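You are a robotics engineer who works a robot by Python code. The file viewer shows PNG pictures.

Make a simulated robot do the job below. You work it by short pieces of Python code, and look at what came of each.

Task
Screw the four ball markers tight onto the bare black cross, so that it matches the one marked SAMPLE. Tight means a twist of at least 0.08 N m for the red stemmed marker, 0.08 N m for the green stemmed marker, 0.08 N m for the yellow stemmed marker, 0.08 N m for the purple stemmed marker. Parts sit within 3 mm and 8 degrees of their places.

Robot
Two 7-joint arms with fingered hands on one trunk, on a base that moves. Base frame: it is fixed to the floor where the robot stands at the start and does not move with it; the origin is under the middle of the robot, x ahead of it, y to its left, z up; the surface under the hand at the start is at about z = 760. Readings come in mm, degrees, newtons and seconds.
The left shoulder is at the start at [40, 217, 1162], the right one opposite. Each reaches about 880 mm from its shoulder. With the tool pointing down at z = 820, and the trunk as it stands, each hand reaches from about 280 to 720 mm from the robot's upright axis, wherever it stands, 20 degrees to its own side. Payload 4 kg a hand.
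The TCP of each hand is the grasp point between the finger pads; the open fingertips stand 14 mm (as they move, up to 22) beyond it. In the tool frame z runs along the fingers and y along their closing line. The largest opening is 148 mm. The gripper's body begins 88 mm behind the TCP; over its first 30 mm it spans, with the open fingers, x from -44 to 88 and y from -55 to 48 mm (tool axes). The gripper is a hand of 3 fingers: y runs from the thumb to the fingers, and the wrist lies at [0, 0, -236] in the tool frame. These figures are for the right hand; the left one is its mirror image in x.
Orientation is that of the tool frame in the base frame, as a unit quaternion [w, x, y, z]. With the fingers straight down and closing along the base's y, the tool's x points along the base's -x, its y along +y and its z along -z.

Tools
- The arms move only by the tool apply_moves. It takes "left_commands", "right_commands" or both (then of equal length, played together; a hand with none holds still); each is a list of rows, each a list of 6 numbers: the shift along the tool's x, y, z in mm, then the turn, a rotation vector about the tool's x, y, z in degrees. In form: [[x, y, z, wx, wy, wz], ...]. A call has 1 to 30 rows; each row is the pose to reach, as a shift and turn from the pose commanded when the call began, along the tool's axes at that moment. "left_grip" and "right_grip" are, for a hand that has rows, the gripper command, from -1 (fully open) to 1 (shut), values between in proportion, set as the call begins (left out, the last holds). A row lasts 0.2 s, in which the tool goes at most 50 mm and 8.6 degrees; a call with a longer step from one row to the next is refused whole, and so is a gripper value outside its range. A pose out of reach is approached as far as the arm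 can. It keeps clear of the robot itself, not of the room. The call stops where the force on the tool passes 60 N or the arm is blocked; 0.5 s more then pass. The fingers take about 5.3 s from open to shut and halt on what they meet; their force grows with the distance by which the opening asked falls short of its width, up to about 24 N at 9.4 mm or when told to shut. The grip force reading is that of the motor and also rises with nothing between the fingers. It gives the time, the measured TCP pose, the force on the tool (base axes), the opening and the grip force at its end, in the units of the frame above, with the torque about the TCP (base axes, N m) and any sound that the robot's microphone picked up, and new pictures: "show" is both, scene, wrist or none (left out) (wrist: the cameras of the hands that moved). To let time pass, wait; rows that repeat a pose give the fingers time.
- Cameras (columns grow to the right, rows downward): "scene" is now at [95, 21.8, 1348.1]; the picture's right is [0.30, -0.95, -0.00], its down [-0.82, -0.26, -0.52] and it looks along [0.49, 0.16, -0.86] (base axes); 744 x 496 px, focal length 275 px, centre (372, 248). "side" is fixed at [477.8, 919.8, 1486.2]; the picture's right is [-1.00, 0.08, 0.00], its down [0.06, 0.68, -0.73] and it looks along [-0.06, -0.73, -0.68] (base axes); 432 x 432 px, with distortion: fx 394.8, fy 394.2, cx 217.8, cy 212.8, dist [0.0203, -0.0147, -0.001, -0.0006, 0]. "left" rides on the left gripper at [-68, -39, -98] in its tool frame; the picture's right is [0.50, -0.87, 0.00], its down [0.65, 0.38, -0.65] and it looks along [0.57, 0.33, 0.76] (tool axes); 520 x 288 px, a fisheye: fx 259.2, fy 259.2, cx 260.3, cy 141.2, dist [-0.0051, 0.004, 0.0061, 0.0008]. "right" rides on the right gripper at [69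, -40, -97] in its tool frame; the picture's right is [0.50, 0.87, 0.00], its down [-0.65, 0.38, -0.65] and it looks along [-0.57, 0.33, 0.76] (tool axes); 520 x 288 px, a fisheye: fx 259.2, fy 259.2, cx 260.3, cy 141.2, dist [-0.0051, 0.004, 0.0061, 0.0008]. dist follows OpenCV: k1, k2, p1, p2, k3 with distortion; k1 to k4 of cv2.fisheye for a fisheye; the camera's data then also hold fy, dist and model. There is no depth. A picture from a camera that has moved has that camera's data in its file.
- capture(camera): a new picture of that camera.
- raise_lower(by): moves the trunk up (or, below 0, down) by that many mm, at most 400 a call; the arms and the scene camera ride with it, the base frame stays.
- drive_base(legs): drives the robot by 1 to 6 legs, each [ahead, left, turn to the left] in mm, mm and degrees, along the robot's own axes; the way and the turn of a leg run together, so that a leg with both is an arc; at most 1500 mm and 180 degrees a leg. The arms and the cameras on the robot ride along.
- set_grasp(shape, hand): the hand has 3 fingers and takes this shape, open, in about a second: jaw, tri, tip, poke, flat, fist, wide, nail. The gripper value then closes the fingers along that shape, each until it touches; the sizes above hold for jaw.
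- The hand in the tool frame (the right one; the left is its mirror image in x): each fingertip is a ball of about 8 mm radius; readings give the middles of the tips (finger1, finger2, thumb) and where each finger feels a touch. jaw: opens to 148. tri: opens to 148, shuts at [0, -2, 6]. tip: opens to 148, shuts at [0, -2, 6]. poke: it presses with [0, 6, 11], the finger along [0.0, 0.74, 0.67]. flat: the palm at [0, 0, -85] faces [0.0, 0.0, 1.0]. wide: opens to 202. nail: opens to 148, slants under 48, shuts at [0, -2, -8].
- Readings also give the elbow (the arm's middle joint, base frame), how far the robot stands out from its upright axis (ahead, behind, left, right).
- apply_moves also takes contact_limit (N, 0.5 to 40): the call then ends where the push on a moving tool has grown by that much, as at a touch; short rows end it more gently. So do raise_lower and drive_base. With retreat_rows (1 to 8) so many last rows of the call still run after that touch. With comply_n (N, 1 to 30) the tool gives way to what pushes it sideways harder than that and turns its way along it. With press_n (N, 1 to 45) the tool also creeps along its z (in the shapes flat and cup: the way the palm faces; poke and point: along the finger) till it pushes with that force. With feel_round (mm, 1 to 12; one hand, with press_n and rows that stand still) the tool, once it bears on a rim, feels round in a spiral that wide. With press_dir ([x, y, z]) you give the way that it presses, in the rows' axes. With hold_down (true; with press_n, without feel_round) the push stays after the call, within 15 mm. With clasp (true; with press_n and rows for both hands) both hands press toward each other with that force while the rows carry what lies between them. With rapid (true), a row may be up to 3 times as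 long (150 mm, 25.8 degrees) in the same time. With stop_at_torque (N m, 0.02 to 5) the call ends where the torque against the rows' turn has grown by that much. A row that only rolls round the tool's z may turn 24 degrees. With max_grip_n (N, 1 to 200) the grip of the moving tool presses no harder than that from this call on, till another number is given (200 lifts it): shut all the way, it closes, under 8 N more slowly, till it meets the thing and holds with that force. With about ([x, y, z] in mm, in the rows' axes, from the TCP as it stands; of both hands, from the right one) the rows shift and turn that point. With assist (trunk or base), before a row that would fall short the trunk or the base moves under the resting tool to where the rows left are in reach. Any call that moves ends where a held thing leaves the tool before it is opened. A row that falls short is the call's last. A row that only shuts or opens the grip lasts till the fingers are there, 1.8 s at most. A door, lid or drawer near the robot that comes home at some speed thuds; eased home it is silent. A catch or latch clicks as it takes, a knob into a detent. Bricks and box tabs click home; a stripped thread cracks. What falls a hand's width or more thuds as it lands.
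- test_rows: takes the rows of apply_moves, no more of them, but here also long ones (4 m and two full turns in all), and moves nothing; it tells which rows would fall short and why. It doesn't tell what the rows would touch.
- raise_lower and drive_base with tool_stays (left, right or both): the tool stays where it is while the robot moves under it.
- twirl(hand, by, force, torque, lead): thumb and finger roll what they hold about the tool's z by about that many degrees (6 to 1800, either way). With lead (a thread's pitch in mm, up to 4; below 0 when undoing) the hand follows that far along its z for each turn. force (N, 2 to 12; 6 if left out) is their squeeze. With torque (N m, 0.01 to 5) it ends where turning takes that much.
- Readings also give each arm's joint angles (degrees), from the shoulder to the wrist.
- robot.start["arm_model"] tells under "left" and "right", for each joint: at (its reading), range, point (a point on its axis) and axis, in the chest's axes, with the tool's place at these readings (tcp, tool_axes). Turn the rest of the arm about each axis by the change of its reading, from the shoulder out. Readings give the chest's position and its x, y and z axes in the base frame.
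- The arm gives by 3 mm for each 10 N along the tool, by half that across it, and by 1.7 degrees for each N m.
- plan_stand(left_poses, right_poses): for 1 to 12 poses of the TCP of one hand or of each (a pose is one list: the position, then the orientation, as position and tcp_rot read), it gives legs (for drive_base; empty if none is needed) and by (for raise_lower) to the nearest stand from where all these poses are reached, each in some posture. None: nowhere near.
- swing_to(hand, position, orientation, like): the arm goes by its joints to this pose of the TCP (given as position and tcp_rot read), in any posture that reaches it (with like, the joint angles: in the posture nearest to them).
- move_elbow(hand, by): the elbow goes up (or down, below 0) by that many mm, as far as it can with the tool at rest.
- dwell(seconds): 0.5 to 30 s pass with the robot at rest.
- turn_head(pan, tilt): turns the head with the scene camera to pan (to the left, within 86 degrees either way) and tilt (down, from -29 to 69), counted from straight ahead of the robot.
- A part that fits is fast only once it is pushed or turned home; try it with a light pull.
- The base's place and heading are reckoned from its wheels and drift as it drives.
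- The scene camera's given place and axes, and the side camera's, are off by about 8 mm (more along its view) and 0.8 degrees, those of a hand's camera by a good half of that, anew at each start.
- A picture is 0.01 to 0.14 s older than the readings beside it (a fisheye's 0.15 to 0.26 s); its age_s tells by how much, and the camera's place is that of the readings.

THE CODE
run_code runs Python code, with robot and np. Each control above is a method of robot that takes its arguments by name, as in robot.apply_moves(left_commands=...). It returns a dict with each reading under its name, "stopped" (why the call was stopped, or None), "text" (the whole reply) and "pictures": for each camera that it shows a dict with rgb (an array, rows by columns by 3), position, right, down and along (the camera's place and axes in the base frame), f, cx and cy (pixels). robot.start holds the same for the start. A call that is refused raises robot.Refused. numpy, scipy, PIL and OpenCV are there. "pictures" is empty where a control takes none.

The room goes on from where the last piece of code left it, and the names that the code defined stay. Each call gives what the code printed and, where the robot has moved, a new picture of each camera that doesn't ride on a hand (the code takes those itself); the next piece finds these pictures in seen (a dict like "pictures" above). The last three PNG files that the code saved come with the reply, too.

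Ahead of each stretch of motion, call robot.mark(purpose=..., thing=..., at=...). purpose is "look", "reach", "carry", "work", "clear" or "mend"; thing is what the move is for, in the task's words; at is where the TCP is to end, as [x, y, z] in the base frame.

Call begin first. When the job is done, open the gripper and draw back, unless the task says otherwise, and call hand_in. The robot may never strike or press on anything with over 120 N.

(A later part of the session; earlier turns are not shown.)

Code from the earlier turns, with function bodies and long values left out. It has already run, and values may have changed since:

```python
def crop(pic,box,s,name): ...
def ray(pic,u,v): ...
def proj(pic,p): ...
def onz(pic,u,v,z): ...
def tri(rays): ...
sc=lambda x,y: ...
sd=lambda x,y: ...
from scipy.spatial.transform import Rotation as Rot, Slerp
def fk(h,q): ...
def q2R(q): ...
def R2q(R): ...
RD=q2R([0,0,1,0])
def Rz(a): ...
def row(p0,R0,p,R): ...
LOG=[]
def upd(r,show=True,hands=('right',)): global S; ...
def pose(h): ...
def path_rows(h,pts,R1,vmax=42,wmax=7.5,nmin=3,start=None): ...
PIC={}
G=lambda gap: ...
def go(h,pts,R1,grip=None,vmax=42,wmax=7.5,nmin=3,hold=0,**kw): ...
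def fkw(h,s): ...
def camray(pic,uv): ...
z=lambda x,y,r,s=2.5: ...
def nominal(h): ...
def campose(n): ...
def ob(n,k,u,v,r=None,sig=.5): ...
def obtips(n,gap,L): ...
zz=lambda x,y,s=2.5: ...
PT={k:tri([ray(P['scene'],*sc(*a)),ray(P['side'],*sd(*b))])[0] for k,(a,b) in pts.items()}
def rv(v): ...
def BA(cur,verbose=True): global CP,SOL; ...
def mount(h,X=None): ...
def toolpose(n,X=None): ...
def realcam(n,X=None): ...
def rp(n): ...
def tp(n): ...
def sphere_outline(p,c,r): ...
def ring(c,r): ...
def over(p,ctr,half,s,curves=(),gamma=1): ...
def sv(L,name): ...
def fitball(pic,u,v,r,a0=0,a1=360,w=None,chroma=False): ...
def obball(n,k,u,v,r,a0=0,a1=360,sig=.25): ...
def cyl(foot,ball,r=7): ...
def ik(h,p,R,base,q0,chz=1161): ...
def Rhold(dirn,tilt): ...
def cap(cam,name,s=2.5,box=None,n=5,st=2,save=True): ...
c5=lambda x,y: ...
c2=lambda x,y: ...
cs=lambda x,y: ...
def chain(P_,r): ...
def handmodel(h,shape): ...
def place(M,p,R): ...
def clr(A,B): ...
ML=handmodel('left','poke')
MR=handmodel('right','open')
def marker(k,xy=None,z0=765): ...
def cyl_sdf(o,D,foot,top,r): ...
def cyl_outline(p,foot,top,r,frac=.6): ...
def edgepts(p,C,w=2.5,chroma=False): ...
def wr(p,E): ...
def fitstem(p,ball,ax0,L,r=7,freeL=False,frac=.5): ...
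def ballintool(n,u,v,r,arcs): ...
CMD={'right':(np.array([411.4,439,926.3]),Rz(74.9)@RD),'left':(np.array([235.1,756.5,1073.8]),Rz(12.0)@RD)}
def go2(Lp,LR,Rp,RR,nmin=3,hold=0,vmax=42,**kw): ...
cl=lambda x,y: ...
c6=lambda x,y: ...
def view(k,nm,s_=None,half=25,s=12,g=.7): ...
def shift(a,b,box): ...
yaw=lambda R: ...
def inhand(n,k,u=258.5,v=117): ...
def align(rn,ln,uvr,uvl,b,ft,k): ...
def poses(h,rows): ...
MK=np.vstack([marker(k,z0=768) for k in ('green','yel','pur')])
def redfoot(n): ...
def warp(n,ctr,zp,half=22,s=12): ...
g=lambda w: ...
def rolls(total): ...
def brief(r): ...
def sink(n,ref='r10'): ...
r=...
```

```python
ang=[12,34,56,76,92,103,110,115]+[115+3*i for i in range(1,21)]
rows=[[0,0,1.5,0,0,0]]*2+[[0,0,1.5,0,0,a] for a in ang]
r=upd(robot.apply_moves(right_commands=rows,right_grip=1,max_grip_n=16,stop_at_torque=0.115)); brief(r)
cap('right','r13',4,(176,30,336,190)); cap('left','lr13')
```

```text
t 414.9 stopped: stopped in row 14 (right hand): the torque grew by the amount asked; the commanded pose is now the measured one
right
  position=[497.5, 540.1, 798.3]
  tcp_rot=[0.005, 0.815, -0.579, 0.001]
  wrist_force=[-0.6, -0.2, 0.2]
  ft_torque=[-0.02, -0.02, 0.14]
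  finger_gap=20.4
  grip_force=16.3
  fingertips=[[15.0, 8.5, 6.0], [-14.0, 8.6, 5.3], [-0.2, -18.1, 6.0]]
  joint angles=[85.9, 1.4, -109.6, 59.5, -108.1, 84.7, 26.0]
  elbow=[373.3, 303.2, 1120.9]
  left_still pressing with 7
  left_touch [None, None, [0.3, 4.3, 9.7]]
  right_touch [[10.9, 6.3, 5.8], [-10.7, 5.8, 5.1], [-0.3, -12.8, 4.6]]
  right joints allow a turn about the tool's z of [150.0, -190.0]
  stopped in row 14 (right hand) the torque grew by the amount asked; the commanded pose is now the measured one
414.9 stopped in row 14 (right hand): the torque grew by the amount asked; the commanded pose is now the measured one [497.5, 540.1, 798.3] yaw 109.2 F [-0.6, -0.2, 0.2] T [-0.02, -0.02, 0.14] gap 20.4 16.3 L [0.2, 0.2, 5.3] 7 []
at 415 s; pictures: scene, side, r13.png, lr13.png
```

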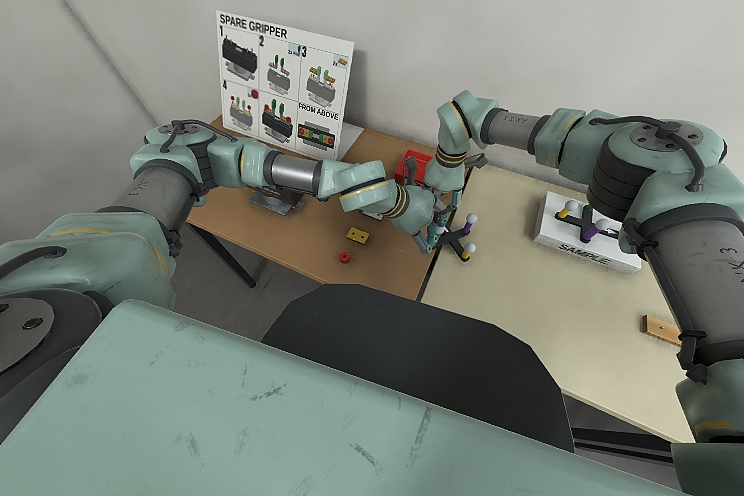

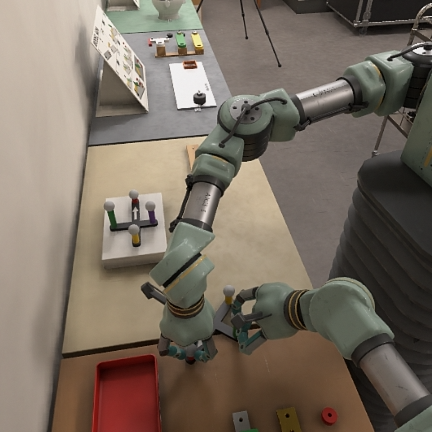

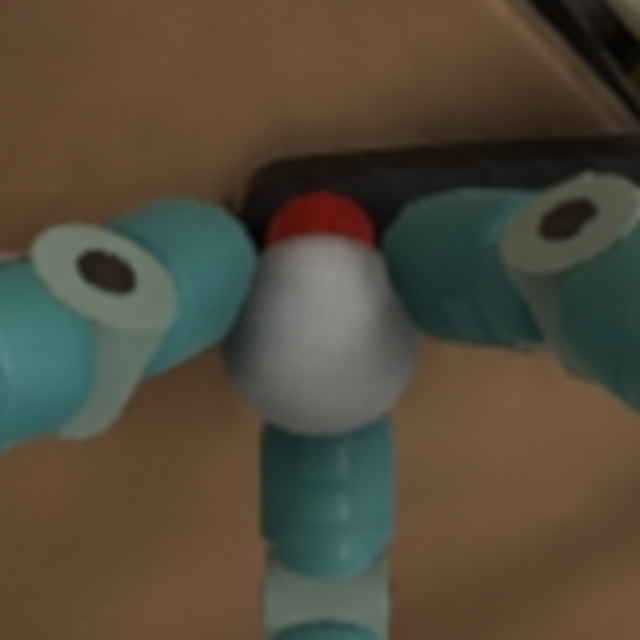

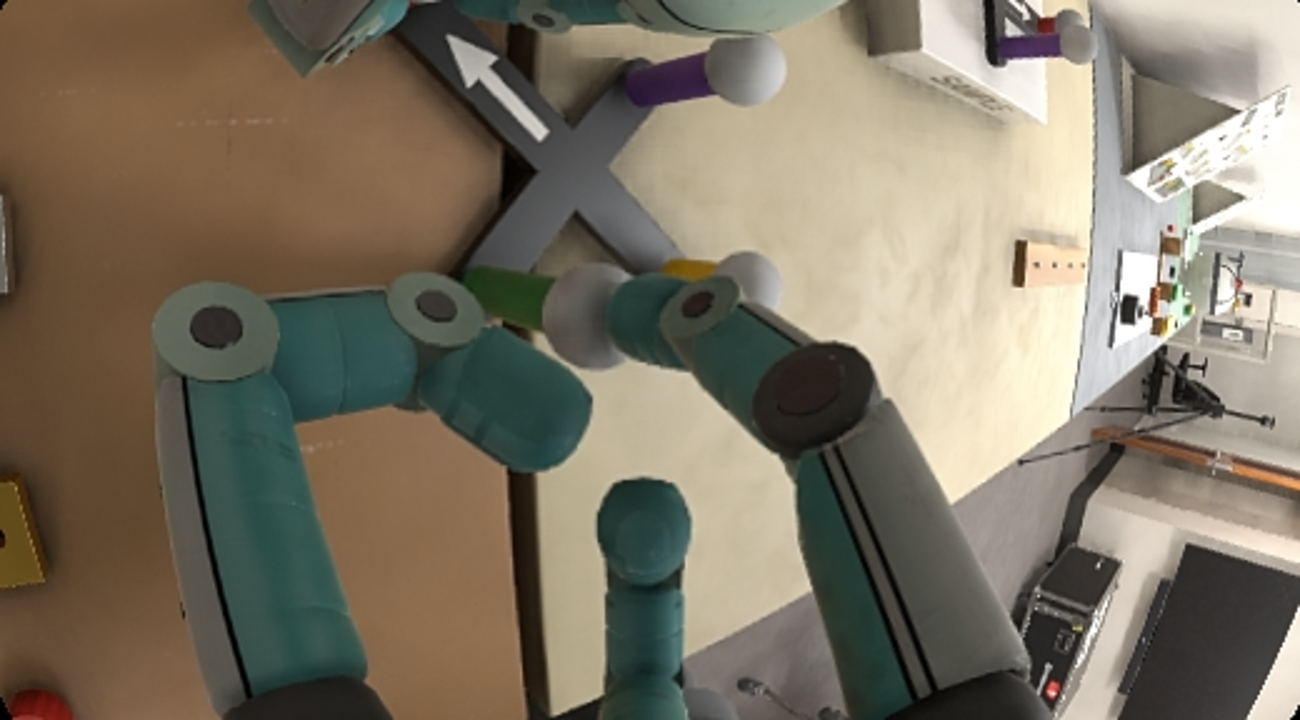

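```python
CMD['right']=toolpose('r13'); CMD['left']=toolpose('lr13'); c=CMD['right'][0]; cL=CMD['left'][0]
WR=[c+[2,0,75],c+[20,-40,135],[490,380,960]]; WL=[cL+[0,0,45],cL+[-25,110,110]]; RRe=Rz(90)@RD; RLe=Rhold(120,35)
n=max(10,len(path_rows('left',WL,RLe,start=CMD['left'])),len(path_rows('right',WR,RRe,start=CMD['right'])))
MK4=np.vstack([MK,marker('red',[498,540],768)]); cc=[]
for (pl_,Rl_),(pr_,Rr_) in zip(poses('left',path_rows('left',WL,RLe,start=CMD['left'],nmin=n)),poses('right',path_rows('right',WR,RRe,start=CMD['right'],nmin=n))):
    A=place(ML,pl_,Rl_); B_=place(MR,pr_,Rr_); cc.append((clr(A,B_),clr(A,MK4),clr(B_,MK4)))
cc=np.array(cc); print(cc.T); assert cc[:,0].min()>15 and cc[1:,1:].min()>4
robot.mark(purpose='clear',thing='red stemmed marker',at=[490,380,960])
brief(upd(robot.apply_moves(right_commands=[[0]*6],right_grip=G(39)),False))
go2(WL,RLe,WR,RRe,nmin=10)
cap('right','fr'); cap('left','fl'); cap('scene','fs',5,(400,160,670,290))
```

```text
[[ 30  27  27  42  56  72 105 140 162 170]
 [  2  19  40  60  79  99 120 137 148 152]
 [  7  24  53  72  84  93 102 109 115 118]]
416.1 None [497.4, 539.8, 798.5] yaw 109.0 F [1.1, -0.8, 0.3] T [-0.02, 0.01, 0.02] gap 38.3 0.0 L [0.8, 0.0, 6.7] 7 []
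every row is in reach
left fingertips at the last pose, as now bent (base frame): [[381.0, 645.0, 985.0], [352.0, 627.0, 985.0], [381.0, 610.0, 959.0]]
right fingertips at the last pose, as now bent (base frame): [[475.0, 355.0, 953.0], [475.0, 402.0, 953.0], [516.0, 379.0, 953.0]]
t 419.5 stopped: None
left
  position=[379.7, 613.7, 964.6]
  tcp_rot=[0.074, -0.247, 0.922, -0.289]
  wrist_force=[-0.3, -0.2, -0.2]
  ft_torque=[0.03, 0.02, 0.01]
  finger_gap=0.1
  grip_force=0.1
  fingertips=[[-16.9, 10.4, -31.9], [16.4, 9.3, -31.9], [0.6, -0.3, 6.0]]
  joint angles=[90.6, 50.4, -91.0, 118.7, -104.5, 63.9, -21.9]
  elbow=[124.9, 942.5, 1163.8]
right
  position=[490.5, 379.0, 958.5]
  tcp_rot=[0.001, -0.705, 0.709, -0.001]
  wrist_force=[-0.1, -0.2, 0.5]
  ft_torque=[0.01, 0.02, -0.02]
  finger_gap=38.3
  grip_force=0.1
  fingertips=[[23.5, 14.0, 5.2], [-23.5, 13.8, 5.4], [0.0, -27.0, 5.5]]
  joint angles=[105.3, 29.6, -107.5, 92.4, -106.1, 95.5, 43.2]
  elbow=[369.1, 125.7, 1240.2]
  left joints allow a turn about the tool's z of [150.0, -200.0]
  right joints allow a turn about the tool's z of [160.0, -210.0]
right meas-cmd [ 0.5 -1.  -1.5] [-0.   -0.16 -0.32]
left meas-cmd [ 0.37 -0.25 -2.22] [ 0.07  0.46 -0.12]
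at 420 s; pictures: scene, side, fr.png, fl.png, fs.png
```

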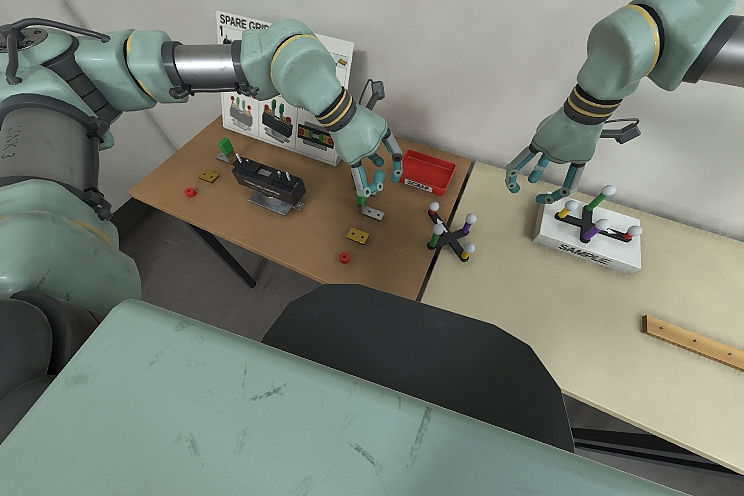

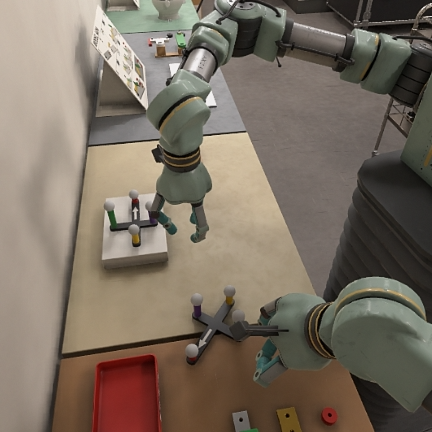

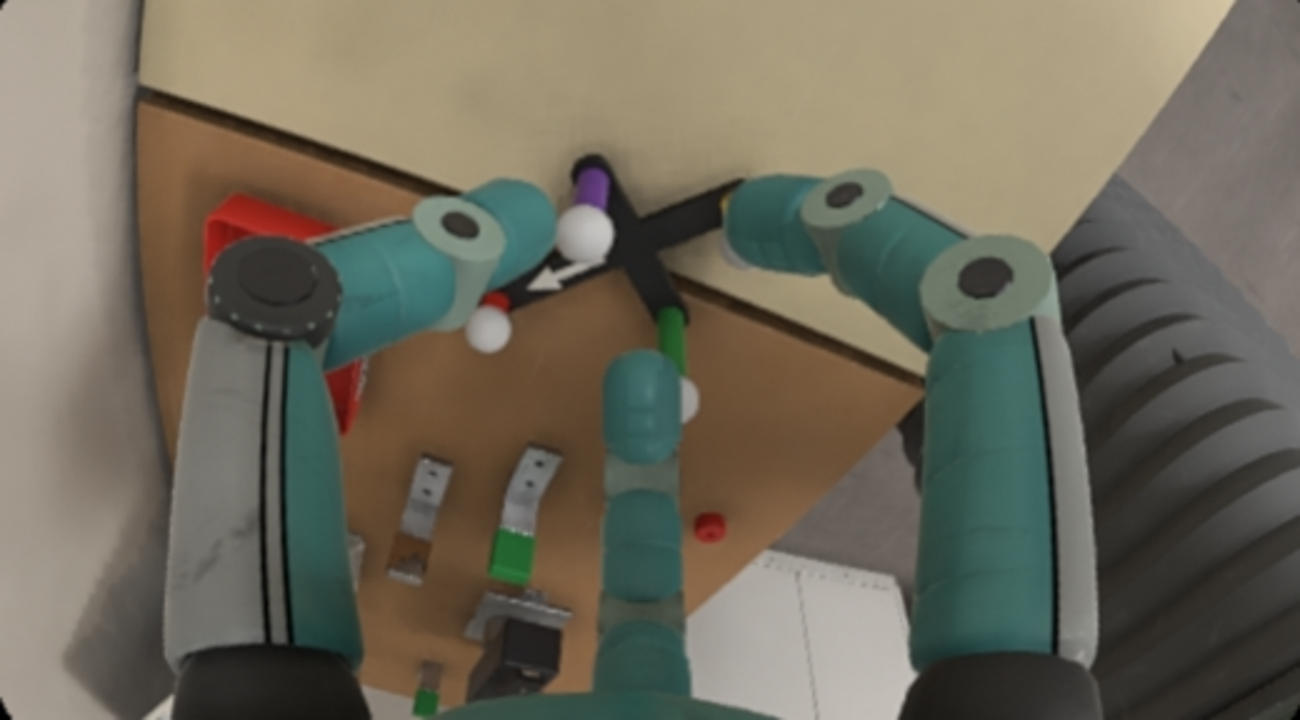

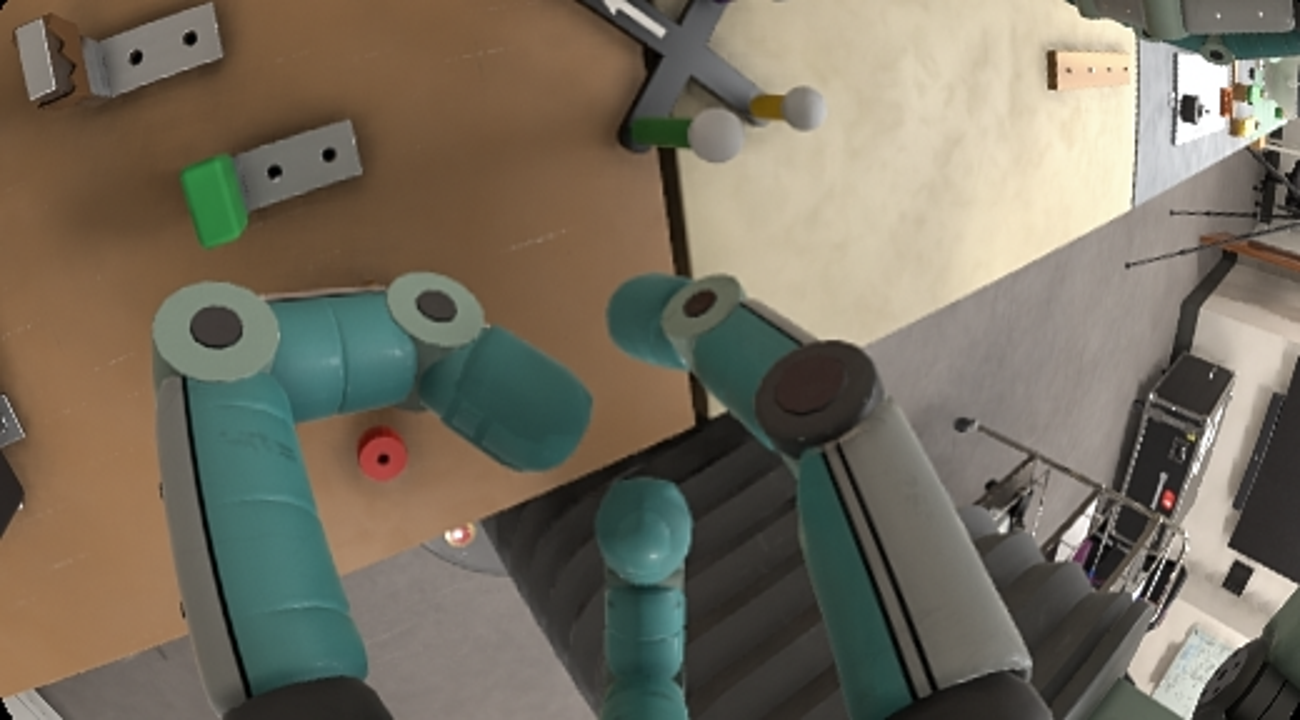

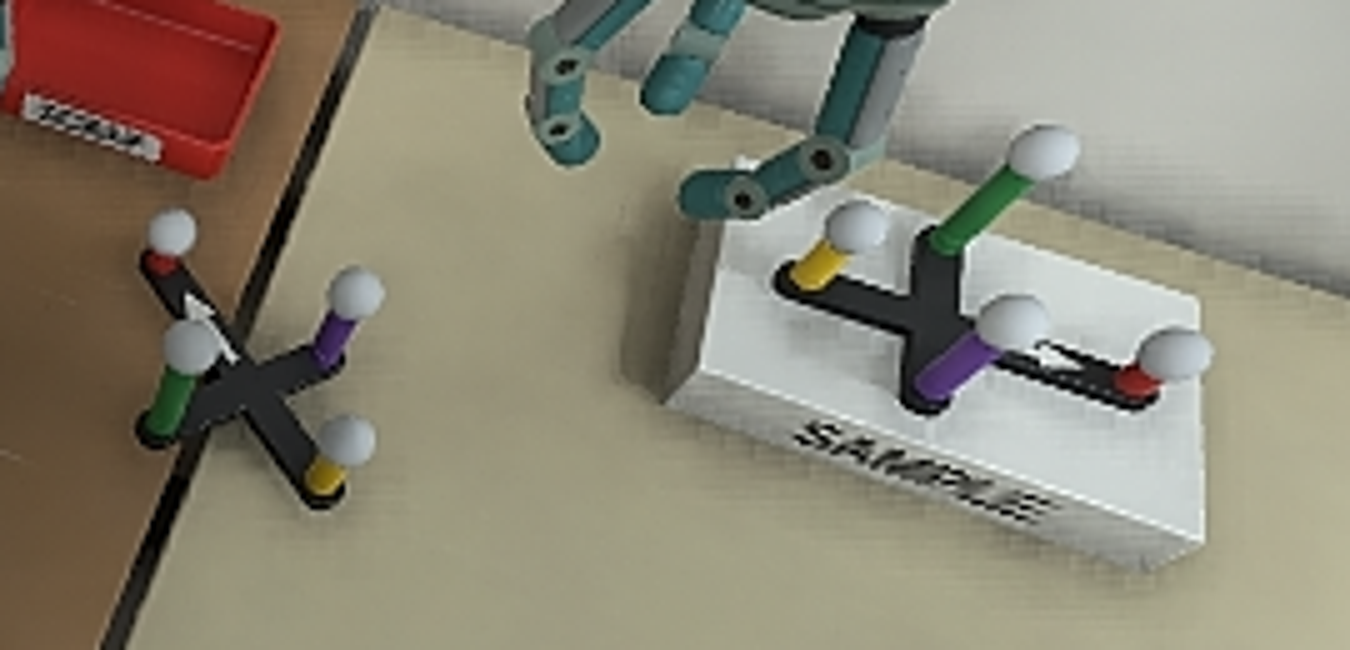

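```python
cf=lambda x,y:(400+x/5-.5,160+y/5-.5); ps,pr,pl=rp('fs'),rp('fr'),rp('fl')
Q={'red':tri([ray(ps,*cf(171,232)),ray(pr,*zz(488,329))]),'pur':tri([ray(ps,*cf(355,292)),ray(pr,*zz(585,233))]),
   'green':tri([ray(ps,*cf(190,346)),ray(pl,*zz(717,134))]),'yel':tri([ray(ps,*cf(347,439)),ray(pl,*zz(804,108))])}
for k in Q: print(k,Q[k])
A_=np.array([Q[k][0] for k in Q]); B_=np.array([PT['S'+k] for k in Q]); A_-=A_.mean(0); B_-=B_.mean(0)
Rr_,_=Rot.align_vectors(A_,B_); print(Rr_.as_rotvec(degrees=True),np.linalg.norm(Rr_.apply(B_)-A_,axis=1))
print([l for r_ in LOG for l in r_['text'].split('\n') if any(w in l.lower() for w in ('sound','crack','thud','click','heard'))])
```

```text
red (array([496.46, 542.11, 792.13]), [0.2, 0.2])
pur (array([481.54, 447.93, 820.69]), [0.5, 0.5])
green (array([404.34, 502.42, 834.72]), [0.2, 0.2])
yel (array([412.01, 423.81, 807.03]), [0.7, 0.7])
[ -0.48   0.2  140.18] [0.55 0.71 0.7  0.48]
[]
at 420 s; pictures: none, as the robot has not moved
```

Request:
hand_in()

```text
Handed in.
```

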